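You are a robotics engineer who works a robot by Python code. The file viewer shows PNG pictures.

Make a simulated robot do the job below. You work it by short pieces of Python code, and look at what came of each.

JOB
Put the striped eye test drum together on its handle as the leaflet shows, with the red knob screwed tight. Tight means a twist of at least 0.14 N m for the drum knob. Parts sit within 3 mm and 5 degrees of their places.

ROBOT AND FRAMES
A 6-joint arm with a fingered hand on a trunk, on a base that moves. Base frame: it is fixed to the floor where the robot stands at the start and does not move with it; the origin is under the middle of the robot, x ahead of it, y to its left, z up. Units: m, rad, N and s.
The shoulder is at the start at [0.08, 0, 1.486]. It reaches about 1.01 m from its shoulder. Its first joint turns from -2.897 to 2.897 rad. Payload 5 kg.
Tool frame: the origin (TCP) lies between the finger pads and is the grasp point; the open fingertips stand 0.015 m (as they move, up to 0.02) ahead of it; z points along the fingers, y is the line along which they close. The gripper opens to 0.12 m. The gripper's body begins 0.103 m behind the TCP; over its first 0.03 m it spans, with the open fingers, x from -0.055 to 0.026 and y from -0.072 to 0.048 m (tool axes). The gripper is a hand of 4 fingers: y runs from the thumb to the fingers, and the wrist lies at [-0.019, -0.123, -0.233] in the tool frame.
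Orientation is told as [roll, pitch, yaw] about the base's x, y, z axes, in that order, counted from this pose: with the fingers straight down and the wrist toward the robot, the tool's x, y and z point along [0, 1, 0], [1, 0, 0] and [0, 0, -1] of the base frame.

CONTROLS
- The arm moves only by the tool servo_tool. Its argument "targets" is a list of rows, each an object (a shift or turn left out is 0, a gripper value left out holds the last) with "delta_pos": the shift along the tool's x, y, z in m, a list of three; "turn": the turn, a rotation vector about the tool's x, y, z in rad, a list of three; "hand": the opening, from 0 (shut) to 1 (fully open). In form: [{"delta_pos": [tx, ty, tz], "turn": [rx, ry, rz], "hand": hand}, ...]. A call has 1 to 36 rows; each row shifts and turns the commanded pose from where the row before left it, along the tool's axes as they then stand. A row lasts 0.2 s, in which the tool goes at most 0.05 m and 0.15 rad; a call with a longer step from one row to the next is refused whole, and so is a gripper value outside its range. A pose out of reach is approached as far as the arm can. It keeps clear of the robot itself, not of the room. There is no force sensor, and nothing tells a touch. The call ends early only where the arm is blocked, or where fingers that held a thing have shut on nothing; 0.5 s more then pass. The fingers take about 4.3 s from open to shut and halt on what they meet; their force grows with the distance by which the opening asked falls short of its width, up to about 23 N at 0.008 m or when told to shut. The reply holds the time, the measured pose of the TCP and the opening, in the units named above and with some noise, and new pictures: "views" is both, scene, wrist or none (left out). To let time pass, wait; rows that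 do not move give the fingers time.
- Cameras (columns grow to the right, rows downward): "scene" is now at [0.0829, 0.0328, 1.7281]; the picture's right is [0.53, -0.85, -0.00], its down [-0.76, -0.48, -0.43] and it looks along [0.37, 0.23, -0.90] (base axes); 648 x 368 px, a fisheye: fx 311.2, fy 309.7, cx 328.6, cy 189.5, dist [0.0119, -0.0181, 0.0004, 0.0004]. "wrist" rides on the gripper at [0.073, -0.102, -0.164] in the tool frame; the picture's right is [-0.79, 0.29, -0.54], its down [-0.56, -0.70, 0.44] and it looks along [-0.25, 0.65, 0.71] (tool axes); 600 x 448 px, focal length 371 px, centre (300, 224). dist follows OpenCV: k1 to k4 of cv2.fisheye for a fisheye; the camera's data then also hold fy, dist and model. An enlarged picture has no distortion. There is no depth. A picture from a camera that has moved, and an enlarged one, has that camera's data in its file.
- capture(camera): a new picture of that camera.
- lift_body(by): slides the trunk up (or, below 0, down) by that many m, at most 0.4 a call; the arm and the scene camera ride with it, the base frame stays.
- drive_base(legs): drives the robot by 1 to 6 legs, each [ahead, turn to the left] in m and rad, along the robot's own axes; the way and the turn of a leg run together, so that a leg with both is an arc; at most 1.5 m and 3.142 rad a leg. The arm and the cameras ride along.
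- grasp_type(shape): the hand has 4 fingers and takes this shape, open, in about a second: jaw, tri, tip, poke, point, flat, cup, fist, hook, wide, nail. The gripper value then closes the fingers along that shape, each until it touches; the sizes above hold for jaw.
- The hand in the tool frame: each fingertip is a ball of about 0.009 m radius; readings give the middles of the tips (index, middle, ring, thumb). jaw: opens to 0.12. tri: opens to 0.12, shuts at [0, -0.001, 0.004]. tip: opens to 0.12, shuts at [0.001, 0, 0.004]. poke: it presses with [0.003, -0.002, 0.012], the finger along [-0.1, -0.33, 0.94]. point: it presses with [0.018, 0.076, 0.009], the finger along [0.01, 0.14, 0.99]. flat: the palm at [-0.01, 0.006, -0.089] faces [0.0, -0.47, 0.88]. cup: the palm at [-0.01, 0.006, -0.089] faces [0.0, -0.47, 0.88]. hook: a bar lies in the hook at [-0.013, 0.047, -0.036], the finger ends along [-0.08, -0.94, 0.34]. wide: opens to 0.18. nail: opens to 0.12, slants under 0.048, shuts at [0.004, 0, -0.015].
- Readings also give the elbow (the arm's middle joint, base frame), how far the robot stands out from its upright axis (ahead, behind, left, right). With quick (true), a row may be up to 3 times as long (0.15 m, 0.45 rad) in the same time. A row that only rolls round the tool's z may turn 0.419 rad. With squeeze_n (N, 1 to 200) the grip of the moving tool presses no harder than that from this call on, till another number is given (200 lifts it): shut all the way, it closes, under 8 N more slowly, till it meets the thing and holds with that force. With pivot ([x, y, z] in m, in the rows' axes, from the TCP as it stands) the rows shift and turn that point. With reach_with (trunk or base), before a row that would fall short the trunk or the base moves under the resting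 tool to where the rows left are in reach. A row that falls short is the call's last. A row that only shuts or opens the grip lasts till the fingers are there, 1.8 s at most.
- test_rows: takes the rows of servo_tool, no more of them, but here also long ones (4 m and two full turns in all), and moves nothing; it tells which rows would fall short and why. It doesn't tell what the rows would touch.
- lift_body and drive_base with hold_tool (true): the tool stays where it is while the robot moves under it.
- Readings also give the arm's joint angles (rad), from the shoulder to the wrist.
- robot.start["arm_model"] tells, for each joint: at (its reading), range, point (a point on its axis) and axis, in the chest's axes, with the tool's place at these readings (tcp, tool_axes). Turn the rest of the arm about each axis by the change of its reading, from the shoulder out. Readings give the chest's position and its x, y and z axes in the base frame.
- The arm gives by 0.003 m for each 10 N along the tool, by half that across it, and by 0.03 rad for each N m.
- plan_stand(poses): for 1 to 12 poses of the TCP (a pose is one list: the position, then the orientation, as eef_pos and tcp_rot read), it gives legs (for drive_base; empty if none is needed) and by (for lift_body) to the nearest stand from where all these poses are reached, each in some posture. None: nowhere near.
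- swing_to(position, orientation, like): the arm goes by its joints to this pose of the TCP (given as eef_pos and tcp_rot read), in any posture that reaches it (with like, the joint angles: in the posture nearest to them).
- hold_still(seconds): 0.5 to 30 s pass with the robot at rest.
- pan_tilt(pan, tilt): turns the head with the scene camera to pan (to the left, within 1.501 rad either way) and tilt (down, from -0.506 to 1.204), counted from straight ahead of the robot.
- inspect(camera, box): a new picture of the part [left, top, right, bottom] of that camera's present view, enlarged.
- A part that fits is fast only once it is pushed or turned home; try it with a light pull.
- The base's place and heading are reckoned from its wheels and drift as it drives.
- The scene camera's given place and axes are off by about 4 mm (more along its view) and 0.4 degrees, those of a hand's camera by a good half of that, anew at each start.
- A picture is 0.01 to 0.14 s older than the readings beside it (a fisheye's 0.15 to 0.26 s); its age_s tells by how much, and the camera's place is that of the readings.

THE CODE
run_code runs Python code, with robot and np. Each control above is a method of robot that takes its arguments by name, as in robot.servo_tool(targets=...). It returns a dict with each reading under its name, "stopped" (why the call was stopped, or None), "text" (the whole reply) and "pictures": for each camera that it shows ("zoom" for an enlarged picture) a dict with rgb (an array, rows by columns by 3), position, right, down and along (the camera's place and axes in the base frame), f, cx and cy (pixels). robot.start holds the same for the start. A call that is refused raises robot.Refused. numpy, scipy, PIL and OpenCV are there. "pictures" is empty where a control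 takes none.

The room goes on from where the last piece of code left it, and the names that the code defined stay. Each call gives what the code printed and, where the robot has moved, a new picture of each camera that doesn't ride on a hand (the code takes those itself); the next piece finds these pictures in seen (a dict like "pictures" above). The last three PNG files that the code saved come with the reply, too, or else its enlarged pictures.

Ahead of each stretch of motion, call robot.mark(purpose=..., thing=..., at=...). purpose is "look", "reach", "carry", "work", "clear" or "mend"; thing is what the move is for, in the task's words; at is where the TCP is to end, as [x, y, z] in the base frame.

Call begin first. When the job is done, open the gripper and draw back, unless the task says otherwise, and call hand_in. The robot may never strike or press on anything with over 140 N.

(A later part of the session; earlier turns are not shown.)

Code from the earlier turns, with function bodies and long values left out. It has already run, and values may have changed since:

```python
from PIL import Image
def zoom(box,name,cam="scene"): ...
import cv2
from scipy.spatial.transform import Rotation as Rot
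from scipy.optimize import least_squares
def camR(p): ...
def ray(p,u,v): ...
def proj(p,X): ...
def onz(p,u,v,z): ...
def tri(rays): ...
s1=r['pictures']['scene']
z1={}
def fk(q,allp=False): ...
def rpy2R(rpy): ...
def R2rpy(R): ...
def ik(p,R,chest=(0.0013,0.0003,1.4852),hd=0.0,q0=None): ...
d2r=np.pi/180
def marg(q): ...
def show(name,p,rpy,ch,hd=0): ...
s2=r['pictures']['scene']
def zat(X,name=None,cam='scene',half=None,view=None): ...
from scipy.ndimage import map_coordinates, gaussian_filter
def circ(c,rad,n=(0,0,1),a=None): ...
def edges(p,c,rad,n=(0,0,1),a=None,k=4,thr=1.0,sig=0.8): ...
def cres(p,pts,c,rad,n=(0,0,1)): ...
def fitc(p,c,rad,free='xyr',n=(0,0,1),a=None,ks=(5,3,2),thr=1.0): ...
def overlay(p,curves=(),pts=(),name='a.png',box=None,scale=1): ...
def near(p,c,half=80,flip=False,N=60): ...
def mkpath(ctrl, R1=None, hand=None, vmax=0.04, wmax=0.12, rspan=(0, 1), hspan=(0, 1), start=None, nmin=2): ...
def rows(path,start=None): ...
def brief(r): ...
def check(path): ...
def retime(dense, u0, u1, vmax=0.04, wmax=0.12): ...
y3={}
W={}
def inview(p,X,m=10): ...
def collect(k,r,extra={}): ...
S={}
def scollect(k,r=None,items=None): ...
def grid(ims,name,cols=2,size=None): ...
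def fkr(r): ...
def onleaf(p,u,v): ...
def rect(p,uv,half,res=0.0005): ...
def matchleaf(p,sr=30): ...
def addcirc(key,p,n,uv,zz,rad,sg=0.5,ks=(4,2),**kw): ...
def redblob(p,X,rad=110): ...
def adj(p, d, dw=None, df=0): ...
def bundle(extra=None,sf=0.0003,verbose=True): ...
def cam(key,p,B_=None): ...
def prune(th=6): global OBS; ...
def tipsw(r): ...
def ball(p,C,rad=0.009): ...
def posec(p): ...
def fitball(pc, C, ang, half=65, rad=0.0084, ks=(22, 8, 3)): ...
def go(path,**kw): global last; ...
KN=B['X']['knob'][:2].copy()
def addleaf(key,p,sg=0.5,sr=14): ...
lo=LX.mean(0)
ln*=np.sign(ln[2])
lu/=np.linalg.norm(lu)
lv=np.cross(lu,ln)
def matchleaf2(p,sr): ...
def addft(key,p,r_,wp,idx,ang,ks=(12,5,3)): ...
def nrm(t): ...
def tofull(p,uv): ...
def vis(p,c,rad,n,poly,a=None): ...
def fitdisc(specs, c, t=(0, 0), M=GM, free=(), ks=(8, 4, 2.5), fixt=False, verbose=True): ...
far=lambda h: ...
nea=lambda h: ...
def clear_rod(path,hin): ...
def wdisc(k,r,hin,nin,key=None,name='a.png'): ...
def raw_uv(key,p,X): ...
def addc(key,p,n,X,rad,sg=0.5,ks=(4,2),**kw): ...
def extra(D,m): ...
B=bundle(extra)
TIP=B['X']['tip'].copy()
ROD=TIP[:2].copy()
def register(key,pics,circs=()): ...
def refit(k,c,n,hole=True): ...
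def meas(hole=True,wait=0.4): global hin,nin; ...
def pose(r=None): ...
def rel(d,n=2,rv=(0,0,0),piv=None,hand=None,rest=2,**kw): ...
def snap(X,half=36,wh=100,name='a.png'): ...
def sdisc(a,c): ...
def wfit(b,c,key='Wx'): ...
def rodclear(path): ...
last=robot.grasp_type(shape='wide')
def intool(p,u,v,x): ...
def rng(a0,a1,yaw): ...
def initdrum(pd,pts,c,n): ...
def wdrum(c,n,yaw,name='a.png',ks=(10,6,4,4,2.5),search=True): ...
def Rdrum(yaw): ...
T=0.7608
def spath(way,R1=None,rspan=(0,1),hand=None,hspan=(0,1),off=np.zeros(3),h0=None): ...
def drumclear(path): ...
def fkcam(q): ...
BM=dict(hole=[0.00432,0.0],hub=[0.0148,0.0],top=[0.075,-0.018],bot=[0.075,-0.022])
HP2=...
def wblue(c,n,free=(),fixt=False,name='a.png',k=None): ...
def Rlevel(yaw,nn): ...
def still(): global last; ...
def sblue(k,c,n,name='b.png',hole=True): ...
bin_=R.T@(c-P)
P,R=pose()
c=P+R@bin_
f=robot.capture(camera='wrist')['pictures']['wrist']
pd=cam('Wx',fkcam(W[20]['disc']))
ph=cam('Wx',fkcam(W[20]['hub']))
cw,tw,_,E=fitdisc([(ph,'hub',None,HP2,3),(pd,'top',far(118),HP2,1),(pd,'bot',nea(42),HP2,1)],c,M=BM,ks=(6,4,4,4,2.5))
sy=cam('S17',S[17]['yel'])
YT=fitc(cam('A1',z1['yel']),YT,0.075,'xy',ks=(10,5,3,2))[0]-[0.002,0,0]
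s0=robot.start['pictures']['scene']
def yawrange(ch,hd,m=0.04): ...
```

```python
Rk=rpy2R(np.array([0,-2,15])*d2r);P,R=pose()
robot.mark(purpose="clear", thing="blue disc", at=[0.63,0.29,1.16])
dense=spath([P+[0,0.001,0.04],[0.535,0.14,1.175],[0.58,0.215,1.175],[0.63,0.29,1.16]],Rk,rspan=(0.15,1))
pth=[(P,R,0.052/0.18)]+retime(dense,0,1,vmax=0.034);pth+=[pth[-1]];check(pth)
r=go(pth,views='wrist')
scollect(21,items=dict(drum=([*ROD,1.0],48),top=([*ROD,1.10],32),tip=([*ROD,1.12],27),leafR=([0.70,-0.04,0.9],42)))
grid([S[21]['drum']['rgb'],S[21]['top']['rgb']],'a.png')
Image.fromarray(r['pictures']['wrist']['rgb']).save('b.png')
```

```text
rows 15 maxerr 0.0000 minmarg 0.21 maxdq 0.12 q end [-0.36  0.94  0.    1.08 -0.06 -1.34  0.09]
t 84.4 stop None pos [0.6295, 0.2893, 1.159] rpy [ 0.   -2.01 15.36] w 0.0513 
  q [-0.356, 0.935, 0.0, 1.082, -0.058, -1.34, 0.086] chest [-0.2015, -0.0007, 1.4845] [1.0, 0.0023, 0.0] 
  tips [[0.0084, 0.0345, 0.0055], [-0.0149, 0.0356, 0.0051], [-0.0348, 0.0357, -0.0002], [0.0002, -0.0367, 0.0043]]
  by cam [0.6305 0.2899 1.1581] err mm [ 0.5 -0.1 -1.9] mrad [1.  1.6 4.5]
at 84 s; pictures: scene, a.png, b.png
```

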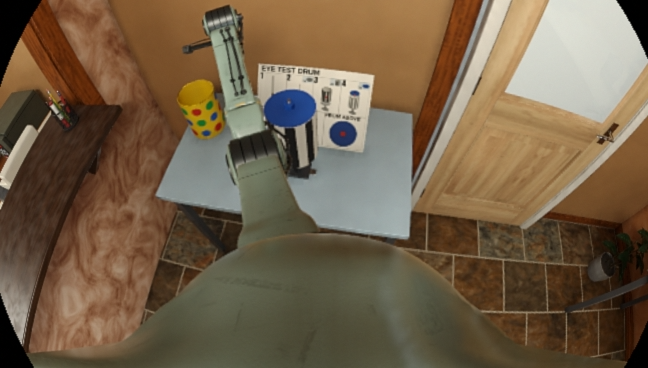

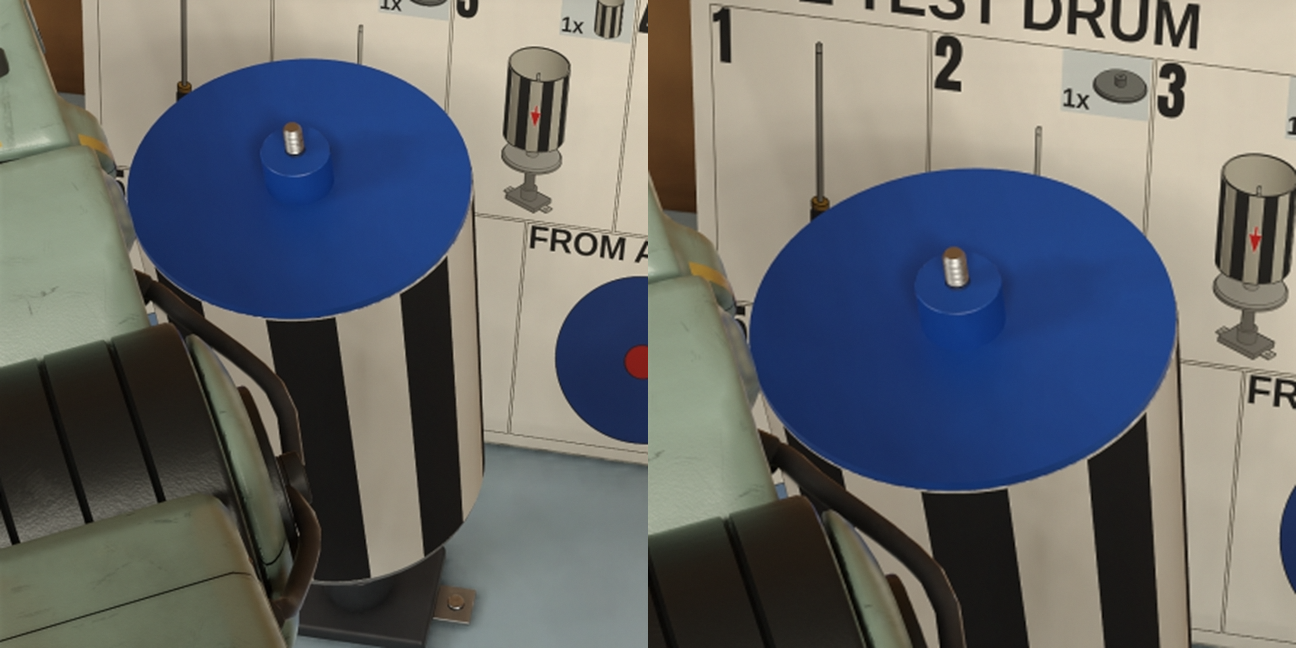

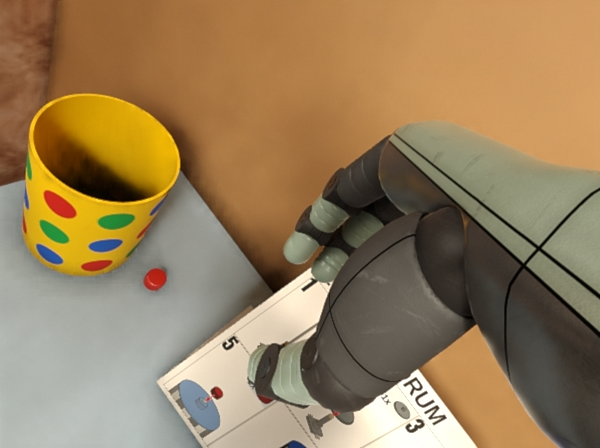

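```python
register('S21',[S[21]['top'],S[21]['leafR']]);sd=cam('S21',S[21]['top'])
print('blue top',fitc(sd,np.array([*ROD,1.0943]),0.075,'yz',a=near(sd,TIP,85,True),ks=(4,2))[0])
robot.mark(purpose="reach", thing="red knob", at=[*KN,0.778])
last=robot.drive_base(legs=[[0.15,55*d2r]],hold_tool=True);print(last['text'])
still()
```

```text
S21 11 dv [ 0.11 -0.01 -0.11 -0.15 -0.01 -0.01] res 0.42
blue top [0.5187 0.1069 1.0934]
clock: 92.9
eef_pos: [0.6331, 0.2833, 1.1586]
tcp_rot: [-0.002, -0.033, 0.253]
gripper_width: 0.0513
shape: wide
fingertips: [[0.0084, 0.0345, 0.0055], [-0.0149, 0.0356, 0.0051], [-0.0348, 0.0357, -0.0002], [0.0002, -0.0367, 0.0043]]
joint angles: [0.77, 0.639, 0.0, 1.691, 0.044, -1.651, -0.052]
elbow: [0.244, 0.182, 1.1838]
trunk travel left (down, up): [-0.764, 0.076]
robot x, y, heading: [-0.0704, 0.0656, 0.954]
stands out: [0.647, 0.296, 0.338, 0.534]
chest position: [-0.0723, 0.0673, 1.4855]
chest axes: [[0.579, 0.8153, -0.0001], [-0.8153, 0.579, 0.0002], [0.0002, 0.0, 1.0]]
head pan, tilt: [0.0, 1.052]
t 93.4 stop None pos [0.6331, 0.2829, 1.1586] rpy [-0.11 -1.89 14.5 ] w 0.0513 
  q [0.77, 0.637, 0.0, 1.691, 0.042, -1.651, -0.052] chest [-0.0724, 0.0673, 1.4855] [0.5794, 0.815, -0.0001] 
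  tips [[0.0084, 0.0345, 0.0055], [-0.0149, 0.0356, 0.0051], [-0.0348, 0.0357, -0.0002], [0.0002, -0.0367, 0.0043]]
  fk [0.6331 0.2832 1.1587]
at 93 s; pictures: scene
```

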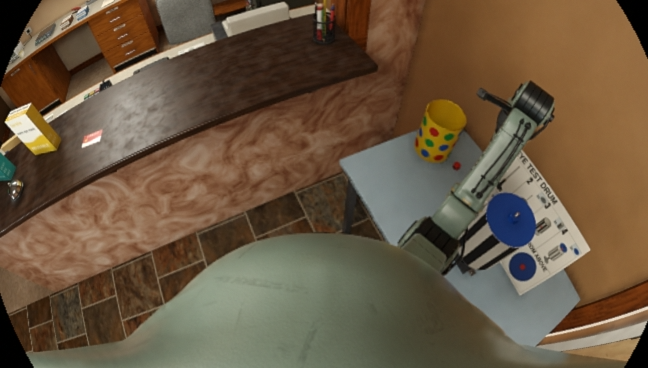

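```python
scollect(22,items=dict(tip=([*ROD,1.12],27),leafR=([0.70,-0.04,0.9],46),leafT=([0.78,0.1,0.98],40),knob=(B['X']['knob'],27),top=([*ROD,1.09],36)))
f=robot.capture(camera='wrist')['pictures']['wrist'];W[22]=dict(r=last,full=f,knob=zat(B['X']['knob'],None,'wrist',50,f),l1=robot.inspect(camera='wrist',box=[140,300,340,448])['pictures']['zoom'])
ob=[]
for n_ in('tip','leafR','leafT','top'):
    pc=cam('Sx',S[22][n_]);m_=matchleaf2(pc,26);print(n_,{k:np.round(u-proj(pc,B['X'][k])[0],1).tolist() for k,u in m_.items()});ob+=[(pc,B['X'][k],u) for k,u in m_.items()]
pc=cam('Sx',S[22]['knob']);u=redblob(pc,B['X']['knob']);print('knob scene',onz(pc,*u,0.7706));ob.append((pc,B['X']['knob'],u))
pw_=cam('Wx',fkcam(W[22]['knob']));print('knob wrist',onz(pw_,*redblob(pw_,B['X']['knob']),0.7706),B['X']['knob'])
pc=cam('Sx',S[22]['tip']);overlay(pc,[circ(TIP,0.0028)[::6],circ([*ROD,1.112],0.015)[::3],circ([*ROD,1.094],0.075)],scale=1.6)
Image.fromarray(W[22]['knob']['rgb']).save('b.png')
```

```text
tip {}
leafR {'LUM': [8.3, 6.2], 'Lthree': [7.8, 6.1], 'LVE': [5.6, 6.8], 'Ldot': [5.1, 5.7], 'Lfour': [7.6, 7.3], 'Lb4': [7.4, 8.3], 'Ld4': [6.9, 7.4]}
leafT {'LTE': [10.7, 6.4], 'LUM': [10.5, 7.9], 'Ltwo': [10.1, 6.7], 'Lthree': [10.0, 7.8], 'Lfour': [9.6, 9.3]}
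top {}
knob scene [0.7692 0.3795 0.7706]
knob wrist [0.7694 0.3792 0.7706] [0.7659 0.3856 0.7706]
at 93 s; pictures: a.png, b.png
```

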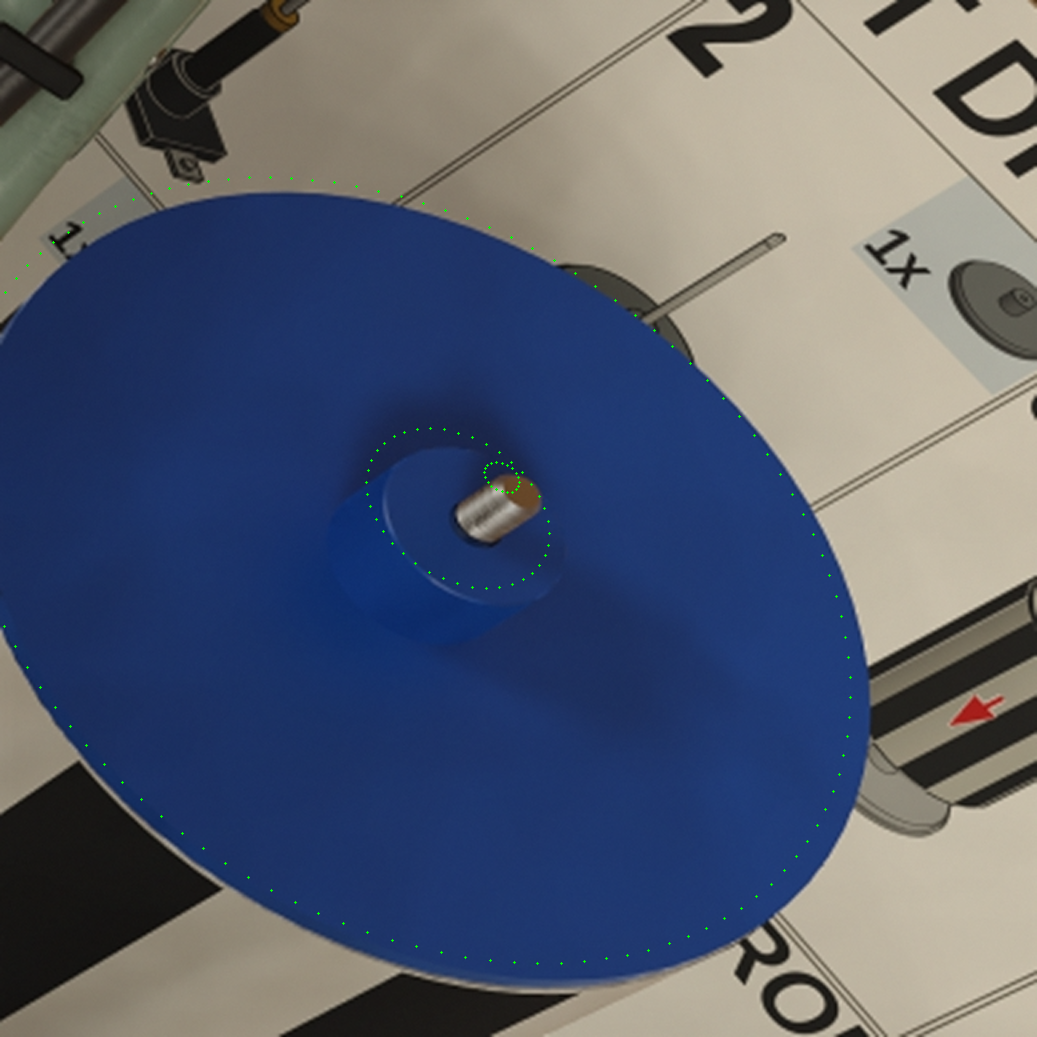

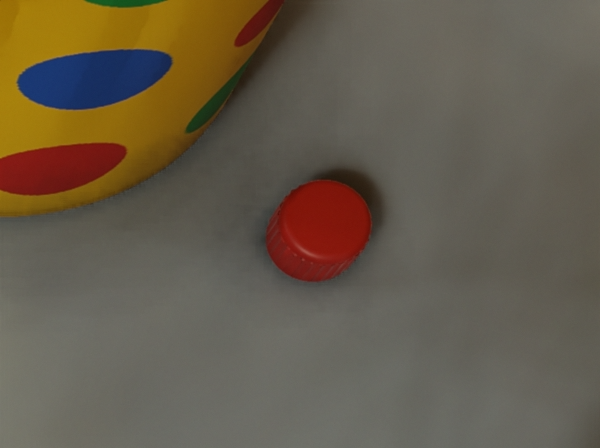

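```python
ctip=fitc(pc,onz(pc,520/1.6,491/1.6,TIP[2]),0.0028,'xy',ks=(2,1.5))[0];print(ctip);ob.append((pc,TIP,proj(pc,ctip)[0]))
def xf(X,b): return (Rot.from_euler('z',b[2]).as_matrix()@np.array(X).T).T+[b[0],b[1],0]
s=least_squares(lambda x:np.concatenate([(proj(adj(p,np.zeros(6),x[3:]),xf(X,x))[0]-u)/0.4 for p,X,u in ob]+[x[3:]/np.array([.0003]*3+[.0006]*3)]),np.zeros(9),x_scale=.001)
print(np.round(s.x*1e3,2),np.abs(s.fun[:-6]).max()*0.4);bx=s.x[:3]
B_old={k:v.copy() for k,v in B['X'].items()}
B['X']={k:xf(v,bx) for k,v in B['X'].items()};lo=xf(lo,bx);lu,lv,ln=[xf(v,[0,0,bx[2]]) for v in(lu,lv,ln)]
TIP=B['X']['tip'].copy();ROD=TIP[:2].copy();COL=B['X']['collar'].copy();KN=B['X']['knob'][:2].copy();YT=xf(YT,bx);print(TIP,KN,YT)
def knobsil(p,c,n,rad,h):
    pts=np.vstack([circ(c-0.0012*n,rad,n),circ(c,rad-0.0015,n),circ(c-(h-0.0005)*n,rad,n)]);return cv2.convexHull(proj(p,pts).astype(np.float32))
def redcont(p,X):
    im=gaussian_filter(p['rgb'].astype(float),(0.7,0.7,0));m=((im[...,0]>2.0*im[...,1])&(im[...,0]>2.0*im[...,2])&(im[...,0]>40)).astype(np.uint8)
    m=cv2.morphologyEx(m,cv2.MORPH_CLOSE,np.ones((7,7),np.uint8));n,lab,st,ce=cv2.connectedComponentsWithStats(m);u=proj(p,np.array(X))[0]
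    k=min([i for i in range(1,n) if st[i,4]>500],key=lambda i:np.linalg.norm(ce[i]-u))
    return cv2.findContours((lab==k).astype(np.uint8),cv2.RETR_EXTERNAL,cv2.CHAIN_APPROX_NONE)[0][0][:,0]+0.5
def sdist(H,pts):
    H=H[:,0].astype(float);a_=H;d=np.roll(H,-1,0)-H;N=np.stack([d[:,1],-d[:,0]],1);N/=np.linalg.norm(N,axis=1)[:,None];N*=np.sign(((a_-H.mean(0))*N).sum(1))[:,None]
    return ((pts[:,None]-a_[None])*N[None]).sum(2).max(1)+0.5
C1=redcont(pw_,B['X']['knob']);up=np.array([0,0,1.])
p3=cam('W3',W[3]['knob']);C3=redcont(p3,B_old['knob'])
s=least_squares(lambda x:np.r_[sdist(knobsil(pw_,np.array([x[0],x[1],T+x[3]]),up,x[2],x[3]),C1),sdist(knobsil(p3,np.array([x[4],x[5],T+x[3]]),up,x[2],x[3]),C3)],[*KN,0.015,0.02,*B_old['knob'][:2]],x_scale=.001,diff_step=1e-4,loss='soft_l1');print(s.x,np.median(np.abs(s.fun)))
KR,KH=s.x[2],s.x[3]
ch=np.array(last['chest position']);hd=np.arctan2(last['chest axes'][0][1],last['chest axes'][0][0])
for dz in(0.25,0.27,0.29): show('knob %.2f'%dz,[*KN,0.777],[0,-2,15],ch-[0,0,dz],hd);show(' hover',[*KN,0.84],[0,-2,15],ch-[0,0,dz],hd)
```

```text
[0.5191 0.1033 1.1245]
[-0.55  1.47 -9.23  0.   -0.    0.23  0.42  0.31  0.  ] 0.2923449078791691
[0.5191 0.1035 1.1245] [0.7689 0.38  ] [0.7541 0.5042 0.9608]
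[0.7698 0.3792 0.0151 0.0193 0.7667 0.3858] 0.5732256525757197
knob 0.25    rpy[0, -2, 15] err 0.000 marg 0.55 q [ 0.67  0.99  0.    0.58 -0.02 -0.89  0.03] elbow [0.32 0.23 1.04] wrist [0.65 0.33 1.01]
 hover       rpy[0, -2, 15] err 0.000 marg 0.74 q [ 0.67  0.98  0.    0.78 -0.01 -1.08  0.02] elbow [0.32 0.23 1.04] wrist [0.65 0.33 1.07]
knob 0.27    rpy[0, -2, 15] err 0.000 marg 0.63 q [ 0.67  0.98  0.    0.66 -0.02 -0.96  0.02] elbow [0.32 0.23 1.02] wrist [0.65 0.33 1.01]
 hover       rpy[0, -2, 15] err 0.000 marg 0.78 q [ 0.67  0.99  0.    0.82 -0.01 -1.13  0.02] elbow [0.32 0.23 1.03] wrist [0.65 0.33 1.07]
knob 0.29    rpy[0, -2, 15] err 0.000 marg 0.69 q [ 0.67  0.98  0.    0.72 -0.01 -1.02  0.02] elbow [0.32 0.23 1.  ] wrist [0.65 0.33 1.01]
 hover       rpy[0, -2, 15] err 0.000 marg 0.82 q [ 0.67  1.    0.    0.85 -0.01 -1.18  0.02] elbow [0.32 0.23 1.01] wrist [0.65 0.33 1.07]
at 93 s; pictures: none, as the robot has not moved
```

```python
KT=np.array([0.7694,0.3794,T+0.02])
Pk=KT-[0,0,0.007]-Rk@np.array([-0.002,-0.0004,0.0043])
BOX=np.array([[x,y,z_] for x in(-0.06,0.029) for y in np.linspace(-0.07,0.06,14) for z_ in(-0.155,-0.12,-0.085,-0.05)]+[[0.073+a_,-0.102+b_,-0.164+c_] for a_ in(-.018,.018) for b_ in(-.025,.012) for c_ in(-.02,.012)]+[[x,y,-0.17] for x in(-0.06,0.025) for y in(-0.12,-0.09)])
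X=Pk+BOX@Rk.T
print('yellow',(np.linalg.norm(X[:,:2]-YT[:2],axis=1)-0.075).min())
edge=onz(cam('Wx',fkcam(f)),158,381,0.768);print(edge,'leaflet',(-(X-edge)@lu*np.sign(-lu[1])).min())
dense=spath([[0.70,0.335,1.14],Pk+[0,0,0.305]],Rk)
pth=retime(dense,0,1,vmax=0.036);pth+=[pth[-1]];check(pth)
r=go(pth,views='wrist')
f=r['pictures']['wrist'];overlay(cam('Wx',fkcam(f)),[circ(KT,0.015)[::6],circ(YT,0.075)],scale=2);
```

```text
yellow 0.018535616362576904
[0.6722 0.2696 0.768 ] leaflet 0.01928619753275836
rows 9 maxerr 0.0000 minmarg 0.37 maxdq 0.18 q end [ 0.67  0.98  0.    0.76 -0.02 -1.06  0.02]
t 95.6 stop None pos [0.769, 0.3814, 1.083] rpy [-0.23 -1.95 15.13] w 0.0513 
  q [0.668, 0.986, 0.0, 0.752, -0.017, -1.058, 0.023] chest [-0.0724, 0.0672, 1.4855] [0.5794, 0.815, -0.0001] 
  tips [[0.0084, 0.0345, 0.0055], [-0.0149, 0.0356, 0.0051], [-0.0348, 0.0357, -0.0002], [0.0002, -0.0367, 0.0043]]
  by cam [0.7694 0.3826 1.0839] err mm [0.3 1.2 0.8] mrad [-2.4 -0.1  2.3]
at 96 s; pictures: scene, a.png
```

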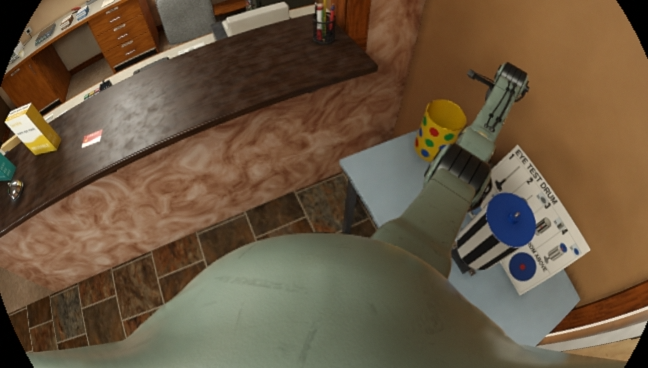

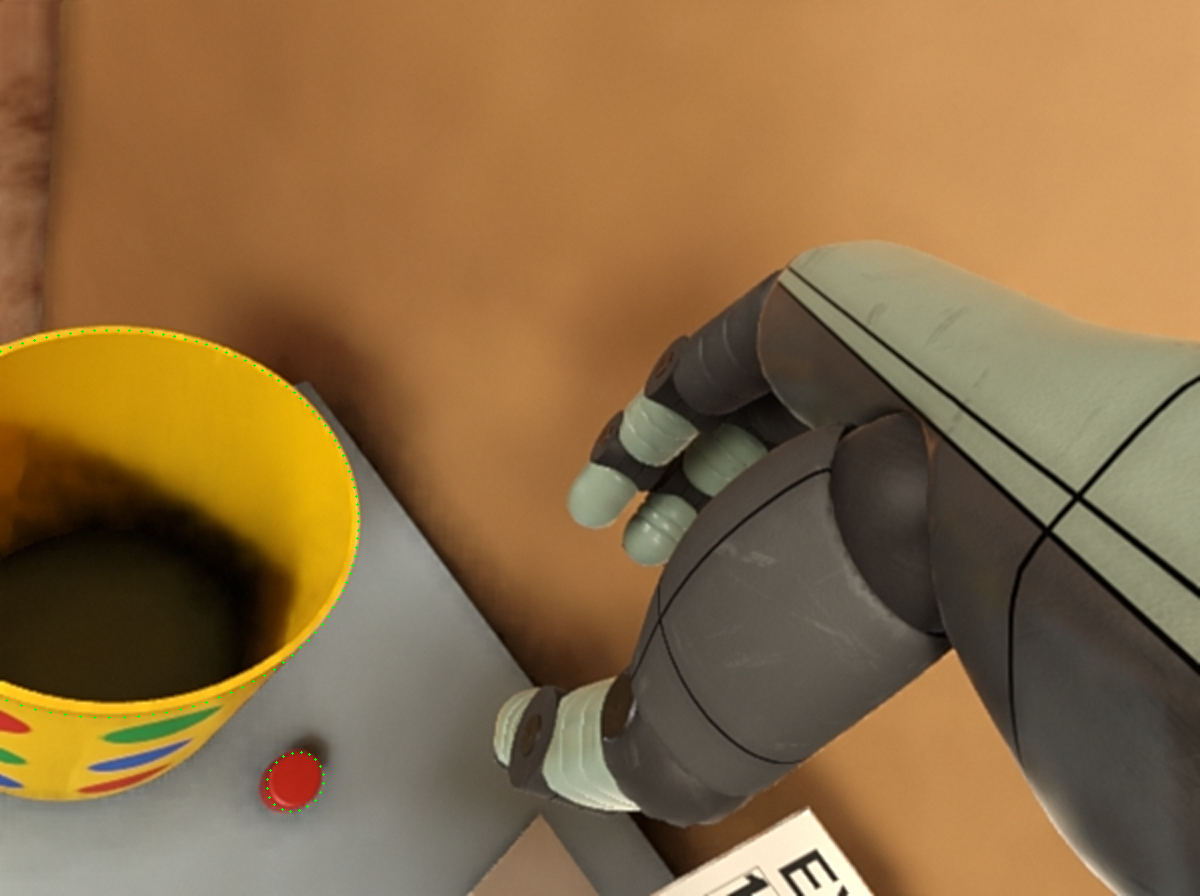

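```python
last=robot.lift_body(by=-0.25);brief(last);still()
f=robot.capture(camera='wrist')['pictures']['wrist'];W[23]=dict(r=last,full=f,knob=zat(KT,None,'wrist',50,f))
pk=cam('Wx',fkcam(W[23]['knob']));overlay(pk,[circ(KT,0.015)[::3],circ(KT-[0,0,.02],0.015)[::3]],scale=1.5,name='b.png')
Image.fromarray(f['rgb']).save('a.png')
```

```text
t 99.0 stop None pos [0.7689, 0.3807, 0.8339] rpy [-0.23 -1.95 15.01] w 0.0513 
  q [0.668, 0.986, 0.0, 0.756, -0.017, -1.061, 0.024] chest [-0.0739, 0.0662, 1.2349] [0.5794, 0.815, 0.0001] 
  tips [[0.0084, 0.0345, 0.0055], [-0.0149, 0.0356, 0.0051], [-0.0348, 0.0357, -0.0002], [0.0002, -0.0367, 0.0043]]
t 99.5 stop None pos [0.768, 0.3809, 0.8335] rpy [-0.23 -1.95 15.01] w 0.0513 
  q [0.668, 0.986, 0.0, 0.756, -0.017, -1.061, 0.024] chest [-0.0737, 0.0663, 1.2349] [0.5794, 0.815, 0.0] 
  tips [[0.0084, 0.0345, 0.0055], [-0.0149, 0.0356, 0.0051], [-0.0348, 0.0357, -0.0002], [0.0002, -0.0367, 0.0043]]
  fk [0.7683 0.3818 0.8349]
at 100 s; pictures: scene, b.png, a.png
```

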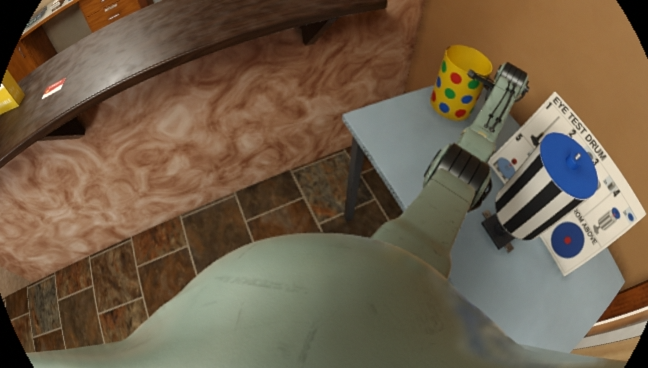

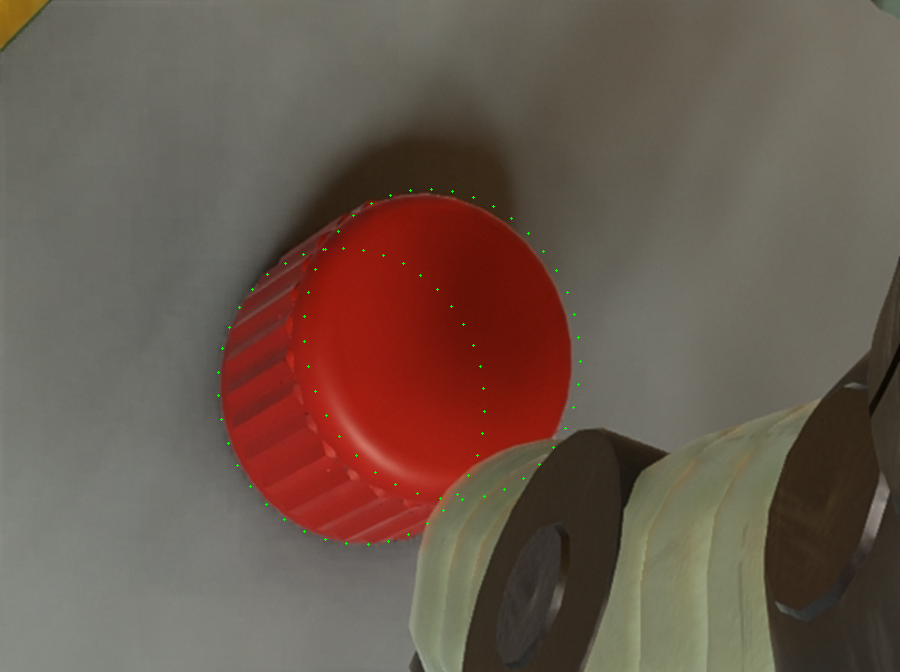

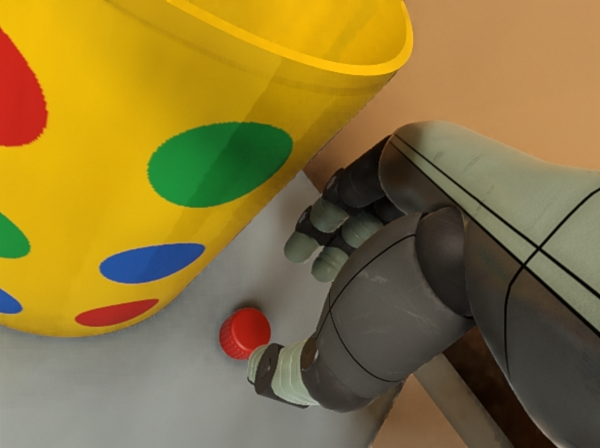

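```python
def knobsil(p,c,n,rad,h,fr=0.002):
    pts=np.vstack([circ(c-fr*(1-np.sin(a))*n,rad-0.0003-fr*(1-np.cos(a)),n)[::2] for a in np.linspace(0,np.pi/2,5)]+[circ(c-(fr+0.001)*n,rad,n)[::2],circ(c-(h-0.0004)*n,rad,n)[::2]]);return cv2.convexHull(proj(p,pts).astype(np.float32))
def onhull(C):
    H=cv2.convexHull(C.astype(np.float32));return C[sdist(H,C)>-1.2]
C=onhull(redcont(pk,KT))
def lsq(f,x0,sc=1e-3,**kw):
    x0=np.array(x0,float);s=least_squares(lambda y:f(x0+(y-1)*sc),np.ones(len(x0)),diff_step=0.02,**kw);return x0+(s.x-1)*sc,s
x,s=lsq(lambda x:sdist(knobsil(pk,np.array([x[0],x[1],T+x[2]]),up,x[3],x[2]),C),[*KT[:2],0.019,0.015],loss='soft_l1');print(np.round(x,5),np.median(np.abs(s.fun)))
KH,KR=x[2],x[3];KT=np.array([x[0],x[1],T+x[2]])
scollect(23,items=dict(drum=([*ROD,1.0],60),tip=([*ROD,1.12],27),leafR=([0.70,-0.04,0.9],46)))
Image.fromarray(S[23]['drum']['rgb']).save('a.png');Image.fromarray(S[23]['tip']['rgb']).save('b.png')
```

```text
[0.7698 0.3794 0.0194 0.0152] 0.3970530633790821
at 100 s; pictures: a.png, b.png
```

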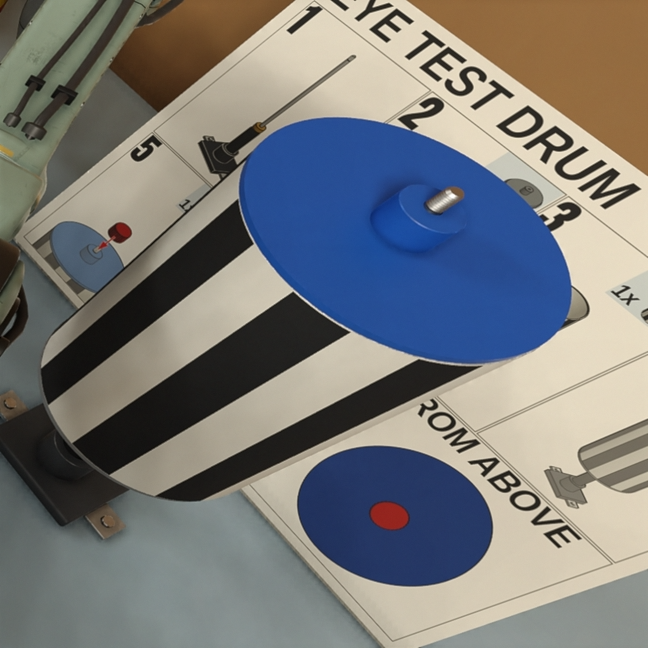

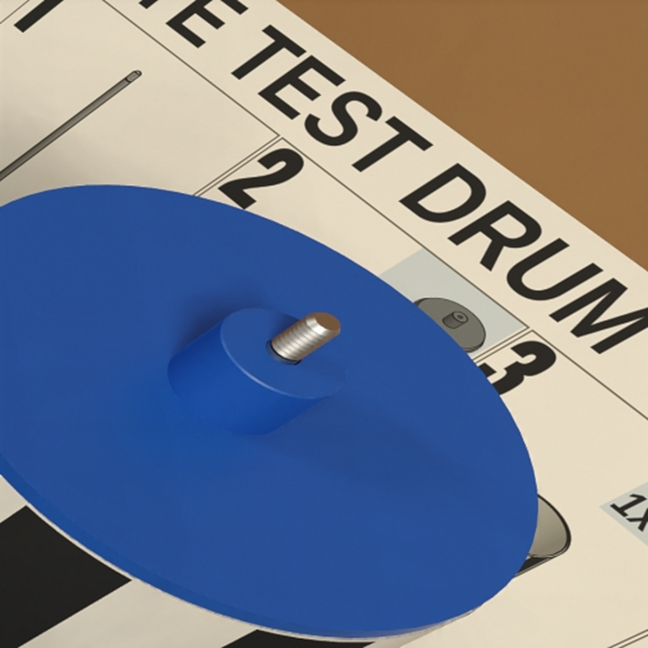

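```python
KH=0.0197;KT[2]=T+KH
Pk=np.array([*KT[:2],T+0.012])-Rk@np.array([-0.002,-0.0005,0.0044])
pth=mkpath([Pk],Rk,vmax=0.02)+[(Pk,Rk,0.0)]
r=go(pth,views='wrist',squeeze_n=15)
def wknob(c,n,name='a.png',fixt=False,k=None):
    f=robot.capture(camera='wrist')['pictures']['wrist'];zz=zat(c-0.01*n,None,'wrist',50,f);pk=cam('Wx',fkcam(zz))
    if k: W[k]=dict(r=last,full=f,knob=zz,pk=pk)
    C=onhull(redcont(pk,c))
    def fr(x):
        d=sdist(knobsil(pk,x[:3],nrm(x[3:]*10),KR,KH),C);return np.r_[np.where(d<0,d/(1+(d/1.5)**2)**0.45,d),(x[3:]*10-n[:2]/n[2])/(1e-4 if fixt else 0.05)]
    x,s=lsq(fr,[*c,*(n[:2]/n[2]/10)]);c=x[:3];n=nrm(x[3:]*10);P,R=pose()
    print('knob top',np.round(c,5),'tilt',np.round(n[:2]/d2r,2),'in hand',np.round(R.T@(c-P)*1e3,2),np.round((R.T@n)[:2]/d2r,2),'res',round(float(np.median(np.abs(s.fun))),2),len(C))
    im=overlay(pk,[circ(c,KR-0.002,n)[::5]],[knobsil(pk,c,n,KR,KH)[:,0]],scale=1.6,name=name);return c,n,im
c,n,_=wknob(KT,up,k=24);wknob(KT,up,fixt=True,name=None);
```

```text
t 103.2 stop None pos [0.7721, 0.3803, 0.777] rpy [-0.11 -1.95 15.01] w 0.0212 
  q [0.67, 1.011, 0.0, 0.536, -0.019, -0.867, 0.026] chest [-0.0741, 0.0661, 1.2349] [0.5794, 0.815, 0.0003] 
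  tips [[0.0081, 0.0188, 0.0037], [-0.0141, 0.0171, 0.0048], [-0.0351, 0.0133, -0.0002], [0.0013, -0.0214, 0.0027]]
  by cam [0.7702 0.3806 0.7776] err mm [ 0.6 -0.8  0.3] mrad [-2.5 -0.6  1.2]
knob top [0.772  0.3803 0.7813] tilt [4.74 0.32] in hand [-0.77  1.69 -3.72] [-1.07  6.65] res 1.07 503
knob top [0.7716 0.38   0.7806] tilt [0. 0.] in hand [-0.96  1.27 -2.97] [-0.15  2.  ] res 1.13 513
at 103 s; pictures: scene, a.png
```

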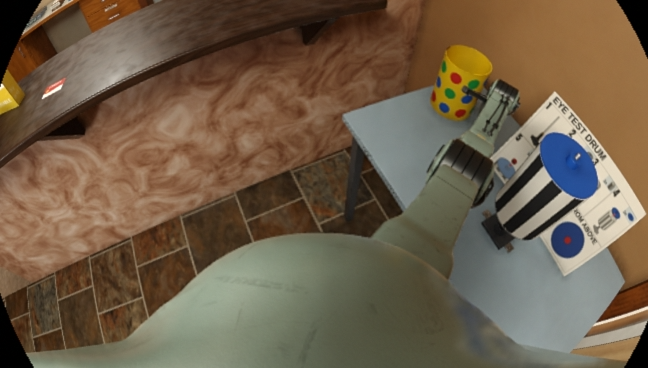

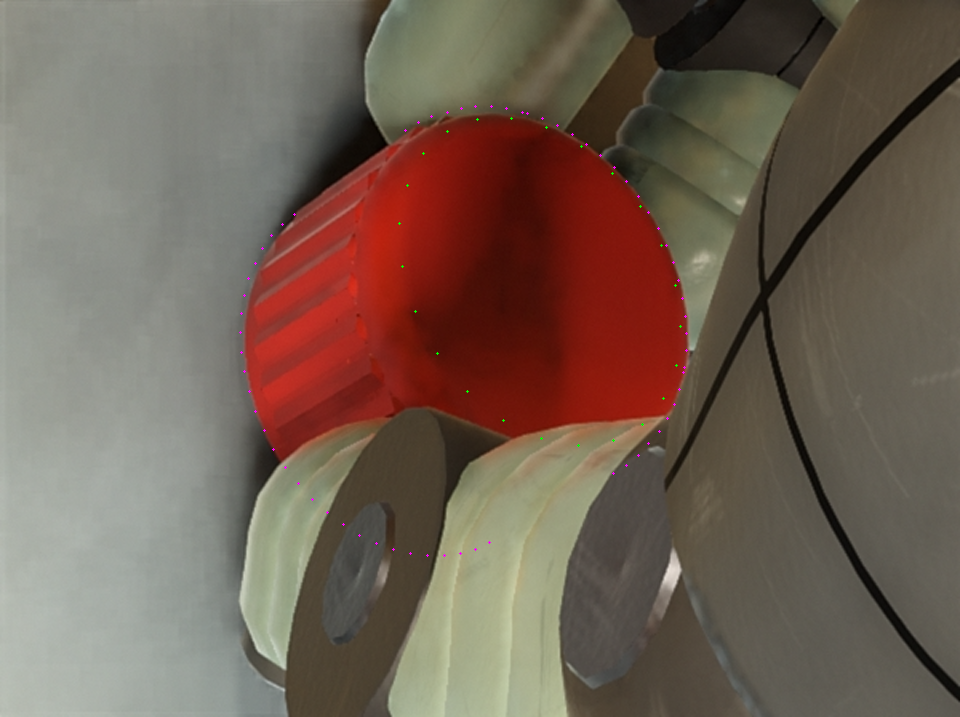

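```python
def redcont(p,X):
    im=gaussian_filter(p['rgb'].astype(float),(0.7,0.7,0));m=((im[...,0]>1.7*im[...,1])&((im[...,1]-im[...,2])<0.22*(im[...,0]-im[...,1]))&(im[...,0]>35)).astype(np.uint8)
    m=cv2.morphologyEx(m,cv2.MORPH_OPEN,np.ones((3,3),np.uint8));m=cv2.morphologyEx(m,cv2.MORPH_CLOSE,np.ones((7,7),np.uint8));n,lab,st,ce=cv2.connectedComponentsWithStats(m);u=proj(p,np.array(X))[0]
    k=min([i for i in range(1,n) if st[i,4]>500],key=lambda i:np.linalg.norm(ce[i]-u))
    return cv2.findContours((lab==k).astype(np.uint8),cv2.RETR_EXTERNAL,cv2.CHAIN_APPROX_NONE)[0][0][:,0]+0.5
C=onhull(redcont(pk,KT))
x,s=lsq(lambda x:sdist(knobsil(pk,np.array([x[0],x[1],T+x[2]]),up,x[3],x[2]),C),[*KT[:2],0.019,0.015],loss='cauchy');print(np.round(x,5),np.median(np.abs(s.fun)));KH,KR=x[2],x[3]
c,n,im0=wknob(KT,up,name=None);c0,_,_=wknob(KT,up,fixt=True,name=None)
P,R=pose();kin=R.T@(c0-P);kn=R.T@up
robot.mark(purpose="carry", thing="red knob", at=[*ROD,1.14])
last=robot.lift_body(by=0.32);brief(last)
P,R=pose();c,n,im1=wknob(P+R@kin,R@kn,name=None,k=25);grid([im0,im1],'a.png')
```

```text
[0.77   0.3793 0.0188 0.0154] 0.421838074077831
knob top [0.7713 0.38   0.7801] tilt [-1.53  1.04] in hand [-0.88  0.92 -2.46] [1.25 0.79] res 0.87 530
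knob top [0.7713 0.3799 0.7804] tilt [0. 0.] in hand [-1.01  0.95 -2.79] [-0.15  2.  ] res 0.92 523
t 107.6 stop None pos [0.7712, 0.3797, 1.0935] rpy [-0.11 -1.95 15.01] w 0.0209 
  q [0.67, 1.009, 0.0, 0.534, -0.019, -0.862, 0.026] chest [-0.0748, 0.0668, 1.5552] [0.5794, 0.815, 0.0] 
  tips [[0.0081, 0.0188, 0.0037], [-0.0141, 0.0171, 0.0048], [-0.0345, 0.0121, -0.0003], [0.0013, -0.0214, 0.0027]]
knob top [0.7702 0.3806 1.0976] tilt [-1.34  1.66] in hand [-0.83  0.99 -1.96] [1.81 1.17] res 0.47 525
at 108 s; pictures: scene, a.png
```

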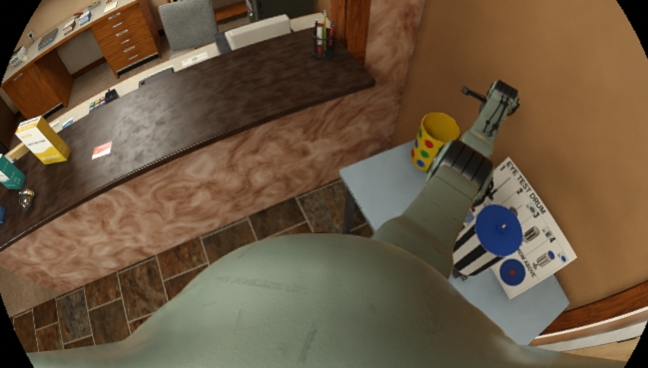

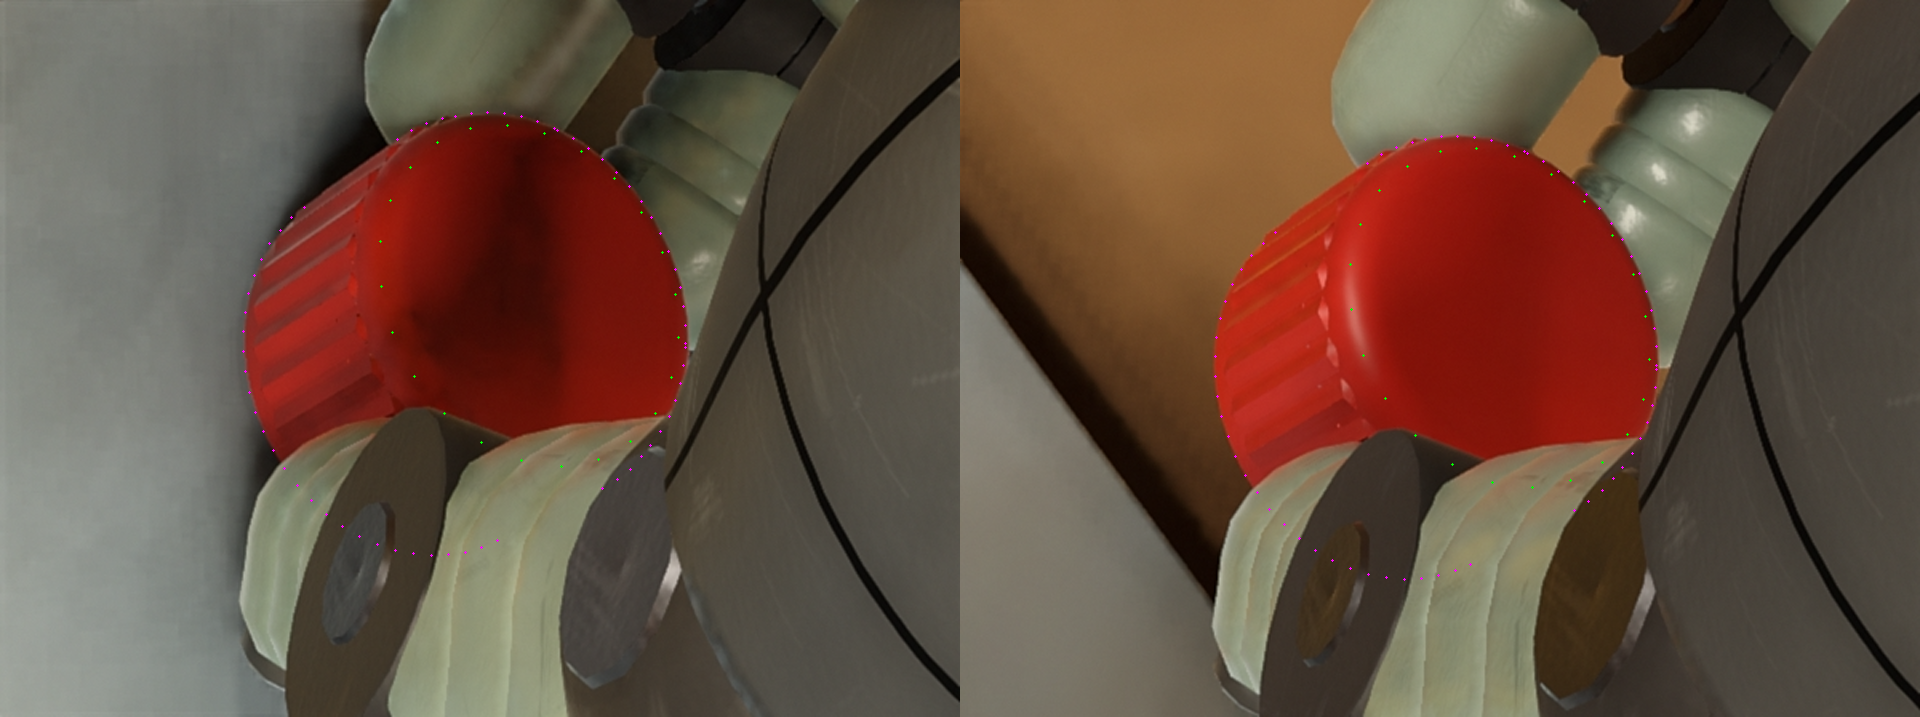

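```python
scollect(25,items=dict(tip=([*ROD,1.12],27),leafR=([0.70,-0.04,0.9],44),leafT=([0.78,0.1,0.98],40)))
register('S25',[S[25]['leafR'],S[25]['leafT']]);register('S23',[S[23]['leafR'],S[23]['drum']])
for k in(25,23):
  for key in('Sx','S%d'%k):
    pc=cam(key,S[k]['tip']);print(k,key,fitc(pc,TIP,0.0028,'xy',ks=(2.5,1.5))[0],fitc(pc,np.array([*ROD,1.0937]),0.075,'xy',a=near(pc,TIP,85,True),ks=(4,2))[0],TIP)
kin=np.array([-0.001,0.0009,-0.0022]);kn=np.array([0.6*d2r,1.7*d2r,-1]);kn/=np.linalg.norm(kn)
ch=np.array(last['chest position']);hd=np.arctan2(last['chest axes'][0][1],last['chest axes'][0][0])
for yaw in(60,66,72,78,-60,-66,-72,-78):
    for zt in(1.185,1.143):
        Q=Rlevel(yaw,kn);q,e=ik(np.array([*ROD,zt])-Q@kin,Q,ch,hd);print(yaw,zt,round(e,4),round(marg(q),3),np.round(q,2),np.round(fk(q,True)[2][2]@Rot.from_euler('z',hd).as_matrix().T+ch,2))
```

```text
S25 14 dv [-0.12  0.12  0.05  0.45  0.33  0.06] res 0.31
S23 12 dv [-0.05  0.07  0.04  0.32  0.01 -0.01] res 0.33
25 Sx [0.5194 0.1032 1.1245] [0.5193 0.1029 1.0937] [0.5191 0.1035 1.1245]
25 S25 [0.5189 0.1035 1.1245] [0.5188 0.1033 1.0937] [0.5191 0.1035 1.1245]
23 Sx [0.5185 0.1033 1.1245] [0.5188 0.1031 1.0937] [0.5191 0.1035 1.1245]
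23 S23 [0.5185 0.1034 1.1245] [0.5187 0.1033 1.0937] [0.5191 0.1035 1.1245]
60 1.185 0.0 0.025 [ 1.25  0.53  0.    1.74  0.73 -1.98 -0.94] [0.2  0.06 1.22]
60 1.143 0.0 0.102 [ 1.25  0.47  0.    1.69  0.7  -1.91 -1.01] [0.18 0.07 1.21]
66 1.185 0.0038 0.0 [ 1.25  0.55  0.    1.69  0.76 -2.01 -1.02] [0.21 0.06 1.23]
66 1.143 0.0 0.061 [ 1.25  0.5   0.    1.64  0.73 -1.95 -1.1 ] [0.19 0.06 1.22]
72 1.185 0.0158 0.0 [ 1.25  0.57  0.    1.63  0.79 -2.01 -1.12] [0.21 0.06 1.23]
72 1.143 0.0 0.02 [ 1.25  0.53  0.    1.59  0.75 -1.99 -1.18] [0.2  0.06 1.22]
78 1.185 0.0285 0.0 [ 1.24  0.59  0.    1.57  0.8  -2.01 -1.21] [0.22 0.06 1.24]
78 1.143 0.0067 0.0 [ 1.24  0.56  0.    1.53  0.77 -2.01 -1.27] [0.21 0.06 1.23]
-60 1.185 0.0 0.04 [ 0.79  0.42  0.    1.93 -0.68 -1.97  0.81] [0.17 0.16 1.2 ]
-60 1.143 0.0 0.125 [ 0.79  0.36  0.    1.88 -0.66 -1.88  0.88] [0.15 0.16 1.19]
-66 1.185 0.0003 0.0 [ 0.78  0.45  0.    1.89 -0.73 -2.01  0.9 ] [0.18 0.17 1.2 ]
-66 1.143 0.0 0.08 [ 0.78  0.39  0.    1.84 -0.7  -1.93  0.97] [0.16 0.16 1.19]
-72 1.185 0.012 0.0 [ 0.77  0.45  0.    1.84 -0.77 -2.01  0.99] [0.18 0.17 1.21]
-72 1.143 0.0 0.034 [ 0.77  0.42  0.    1.79 -0.74 -1.97  1.06] [0.17 0.17 1.2 ]
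-78 1.185 0.0247 0.0 [ 0.77  0.46  0.    1.8  -0.8  -2.01  1.08] [0.18 0.17 1.21]
-78 1.143 0.0038 0.0 [ 0.77  0.44  0.    1.75 -0.77 -2.01  1.15] [0.18 0.17 1.2 ]
at 108 s; pictures: 369_zoom.png, 370_zoom.png, 371_zoom.png
```

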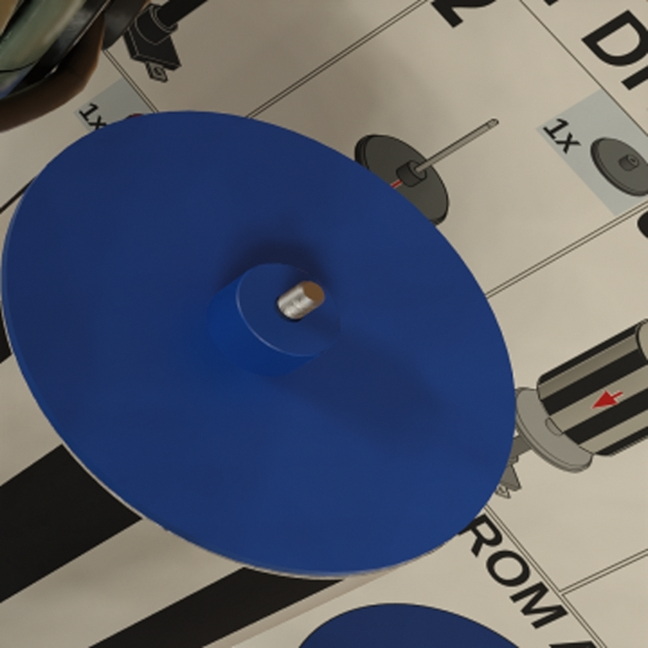

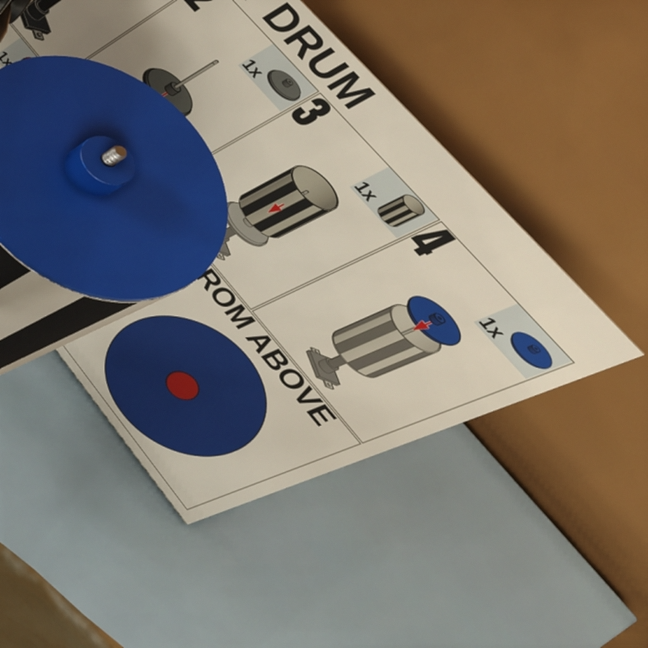

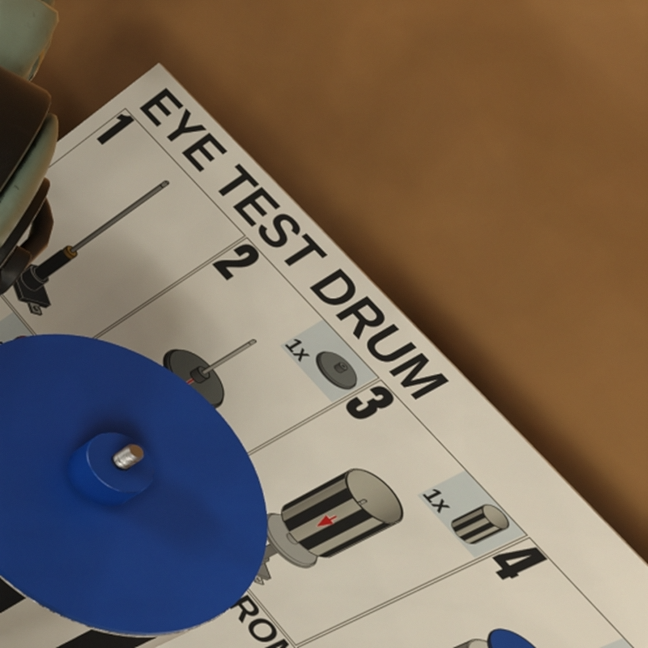

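```python
RODK=np.array([0.5192,0.1034])
dense=spath([[0.70,0.31,1.148],[0.60,0.195,1.175],[0.54,0.126,1.174],[*RODK,1.164]],Rlevel(62,kn),rspan=(0.05,1),off=kin)
pth=retime(dense,0,1,vmax=0.036);pth+=[pth[-1]]*3;check(pth)
tr=robot.test_rows(targets=rows(pth))['text'];print(tr)
def both(c,n,k,name='a.png'):
    cw,nw,im=wknob(c,n,name=None,k=k)
    scollect(k,items=dict(knob=(c-[0,0,0.02],27)));sk=cam('Sx',S[k]['knob']);pk=W[k]['pk']
    Cw=onhull(redcont(pk,c));Cs=onhull(redcont(sk,c))
    def fr(x):
        o=[]
        for p,C,sg in((pk,Cw,6.),(sk,Cs,1.)):
            d=sdist(knobsil(p,x[:3],nw,KR,KH),C);o.append(np.where(d<0,d/(1+(d/1.5/sg)**2)**0.45,d)/sg)
        return np.concatenate(o)
    x,s=lsq(fr,cw);print('both',np.round(x,5),'bottom-rod: wrist',np.round((cw-KH*nw-TIP)*1e3,2),'both',np.round((x-KH*nw-TIP)*1e3,2))
    u,v=proj(sk,c)[0];grid([im,overlay(sk,[circ(TIP,0.0028)[::10]],[knobsil(sk,x,nw,KR,KH)[:,0]],name=None,box=[u-180,v-160,u+180,v+198],scale=2)],name);return x,nw
if tr.startswith('every'):
    r=go(pth);P,R=pose();c,n=both(P+R@kin,R@kn,26)
    Image.fromarray(zat(TIP,None,'wrist',150,W[26]['full'])['rgb']).save('b.png')
```

```text
rows 16 maxerr 0.0000 minmarg 0.05 maxdq 0.23 q end [ 1.25  0.51  0.    1.7   0.73 -1.96 -1.  ]
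every row is in reach
fingertips at the last pose, as now bent (base frame): [[0.52, 0.124, 1.156], [0.539, 0.111, 1.155], [0.555, 0.097, 1.159], [0.507, 0.084, 1.156]]
t 111.0 stop None pos [0.5191, 0.1018, 1.1599] rpy [ 0.92 -1.78 61.88] w 0.0203 
  q [1.251, 0.508, 0.0, 1.698, 0.73, -1.957, -1.002] chest [-0.0748, 0.0668, 1.555] [0.5794, 0.815, 0.0] 
  tips [[0.0081, 0.0195, 0.0054], [-0.0141, 0.0171, 0.0048], [-0.0345, 0.0121, -0.0003], [0.0001, -0.022, 0.003]]
  by cam [0.5173 0.103  1.1612] err mm [-0.6 -0.1 -0.6] mrad [ 4.5  4.4 -0.6]
knob top [0.5185 0.1032 1.1641] tilt [1.62 1.32] in hand [-0.93  0.8  -2.92] [0.13 3.73] res 0.59 542
both [0.5186 0.1032 1.1639] bottom-rod: wrist [-1.12 -0.79 20.8 ] both [-0.98 -0.77 20.58]
at 111 s; pictures: scene, a.png, b.png
```

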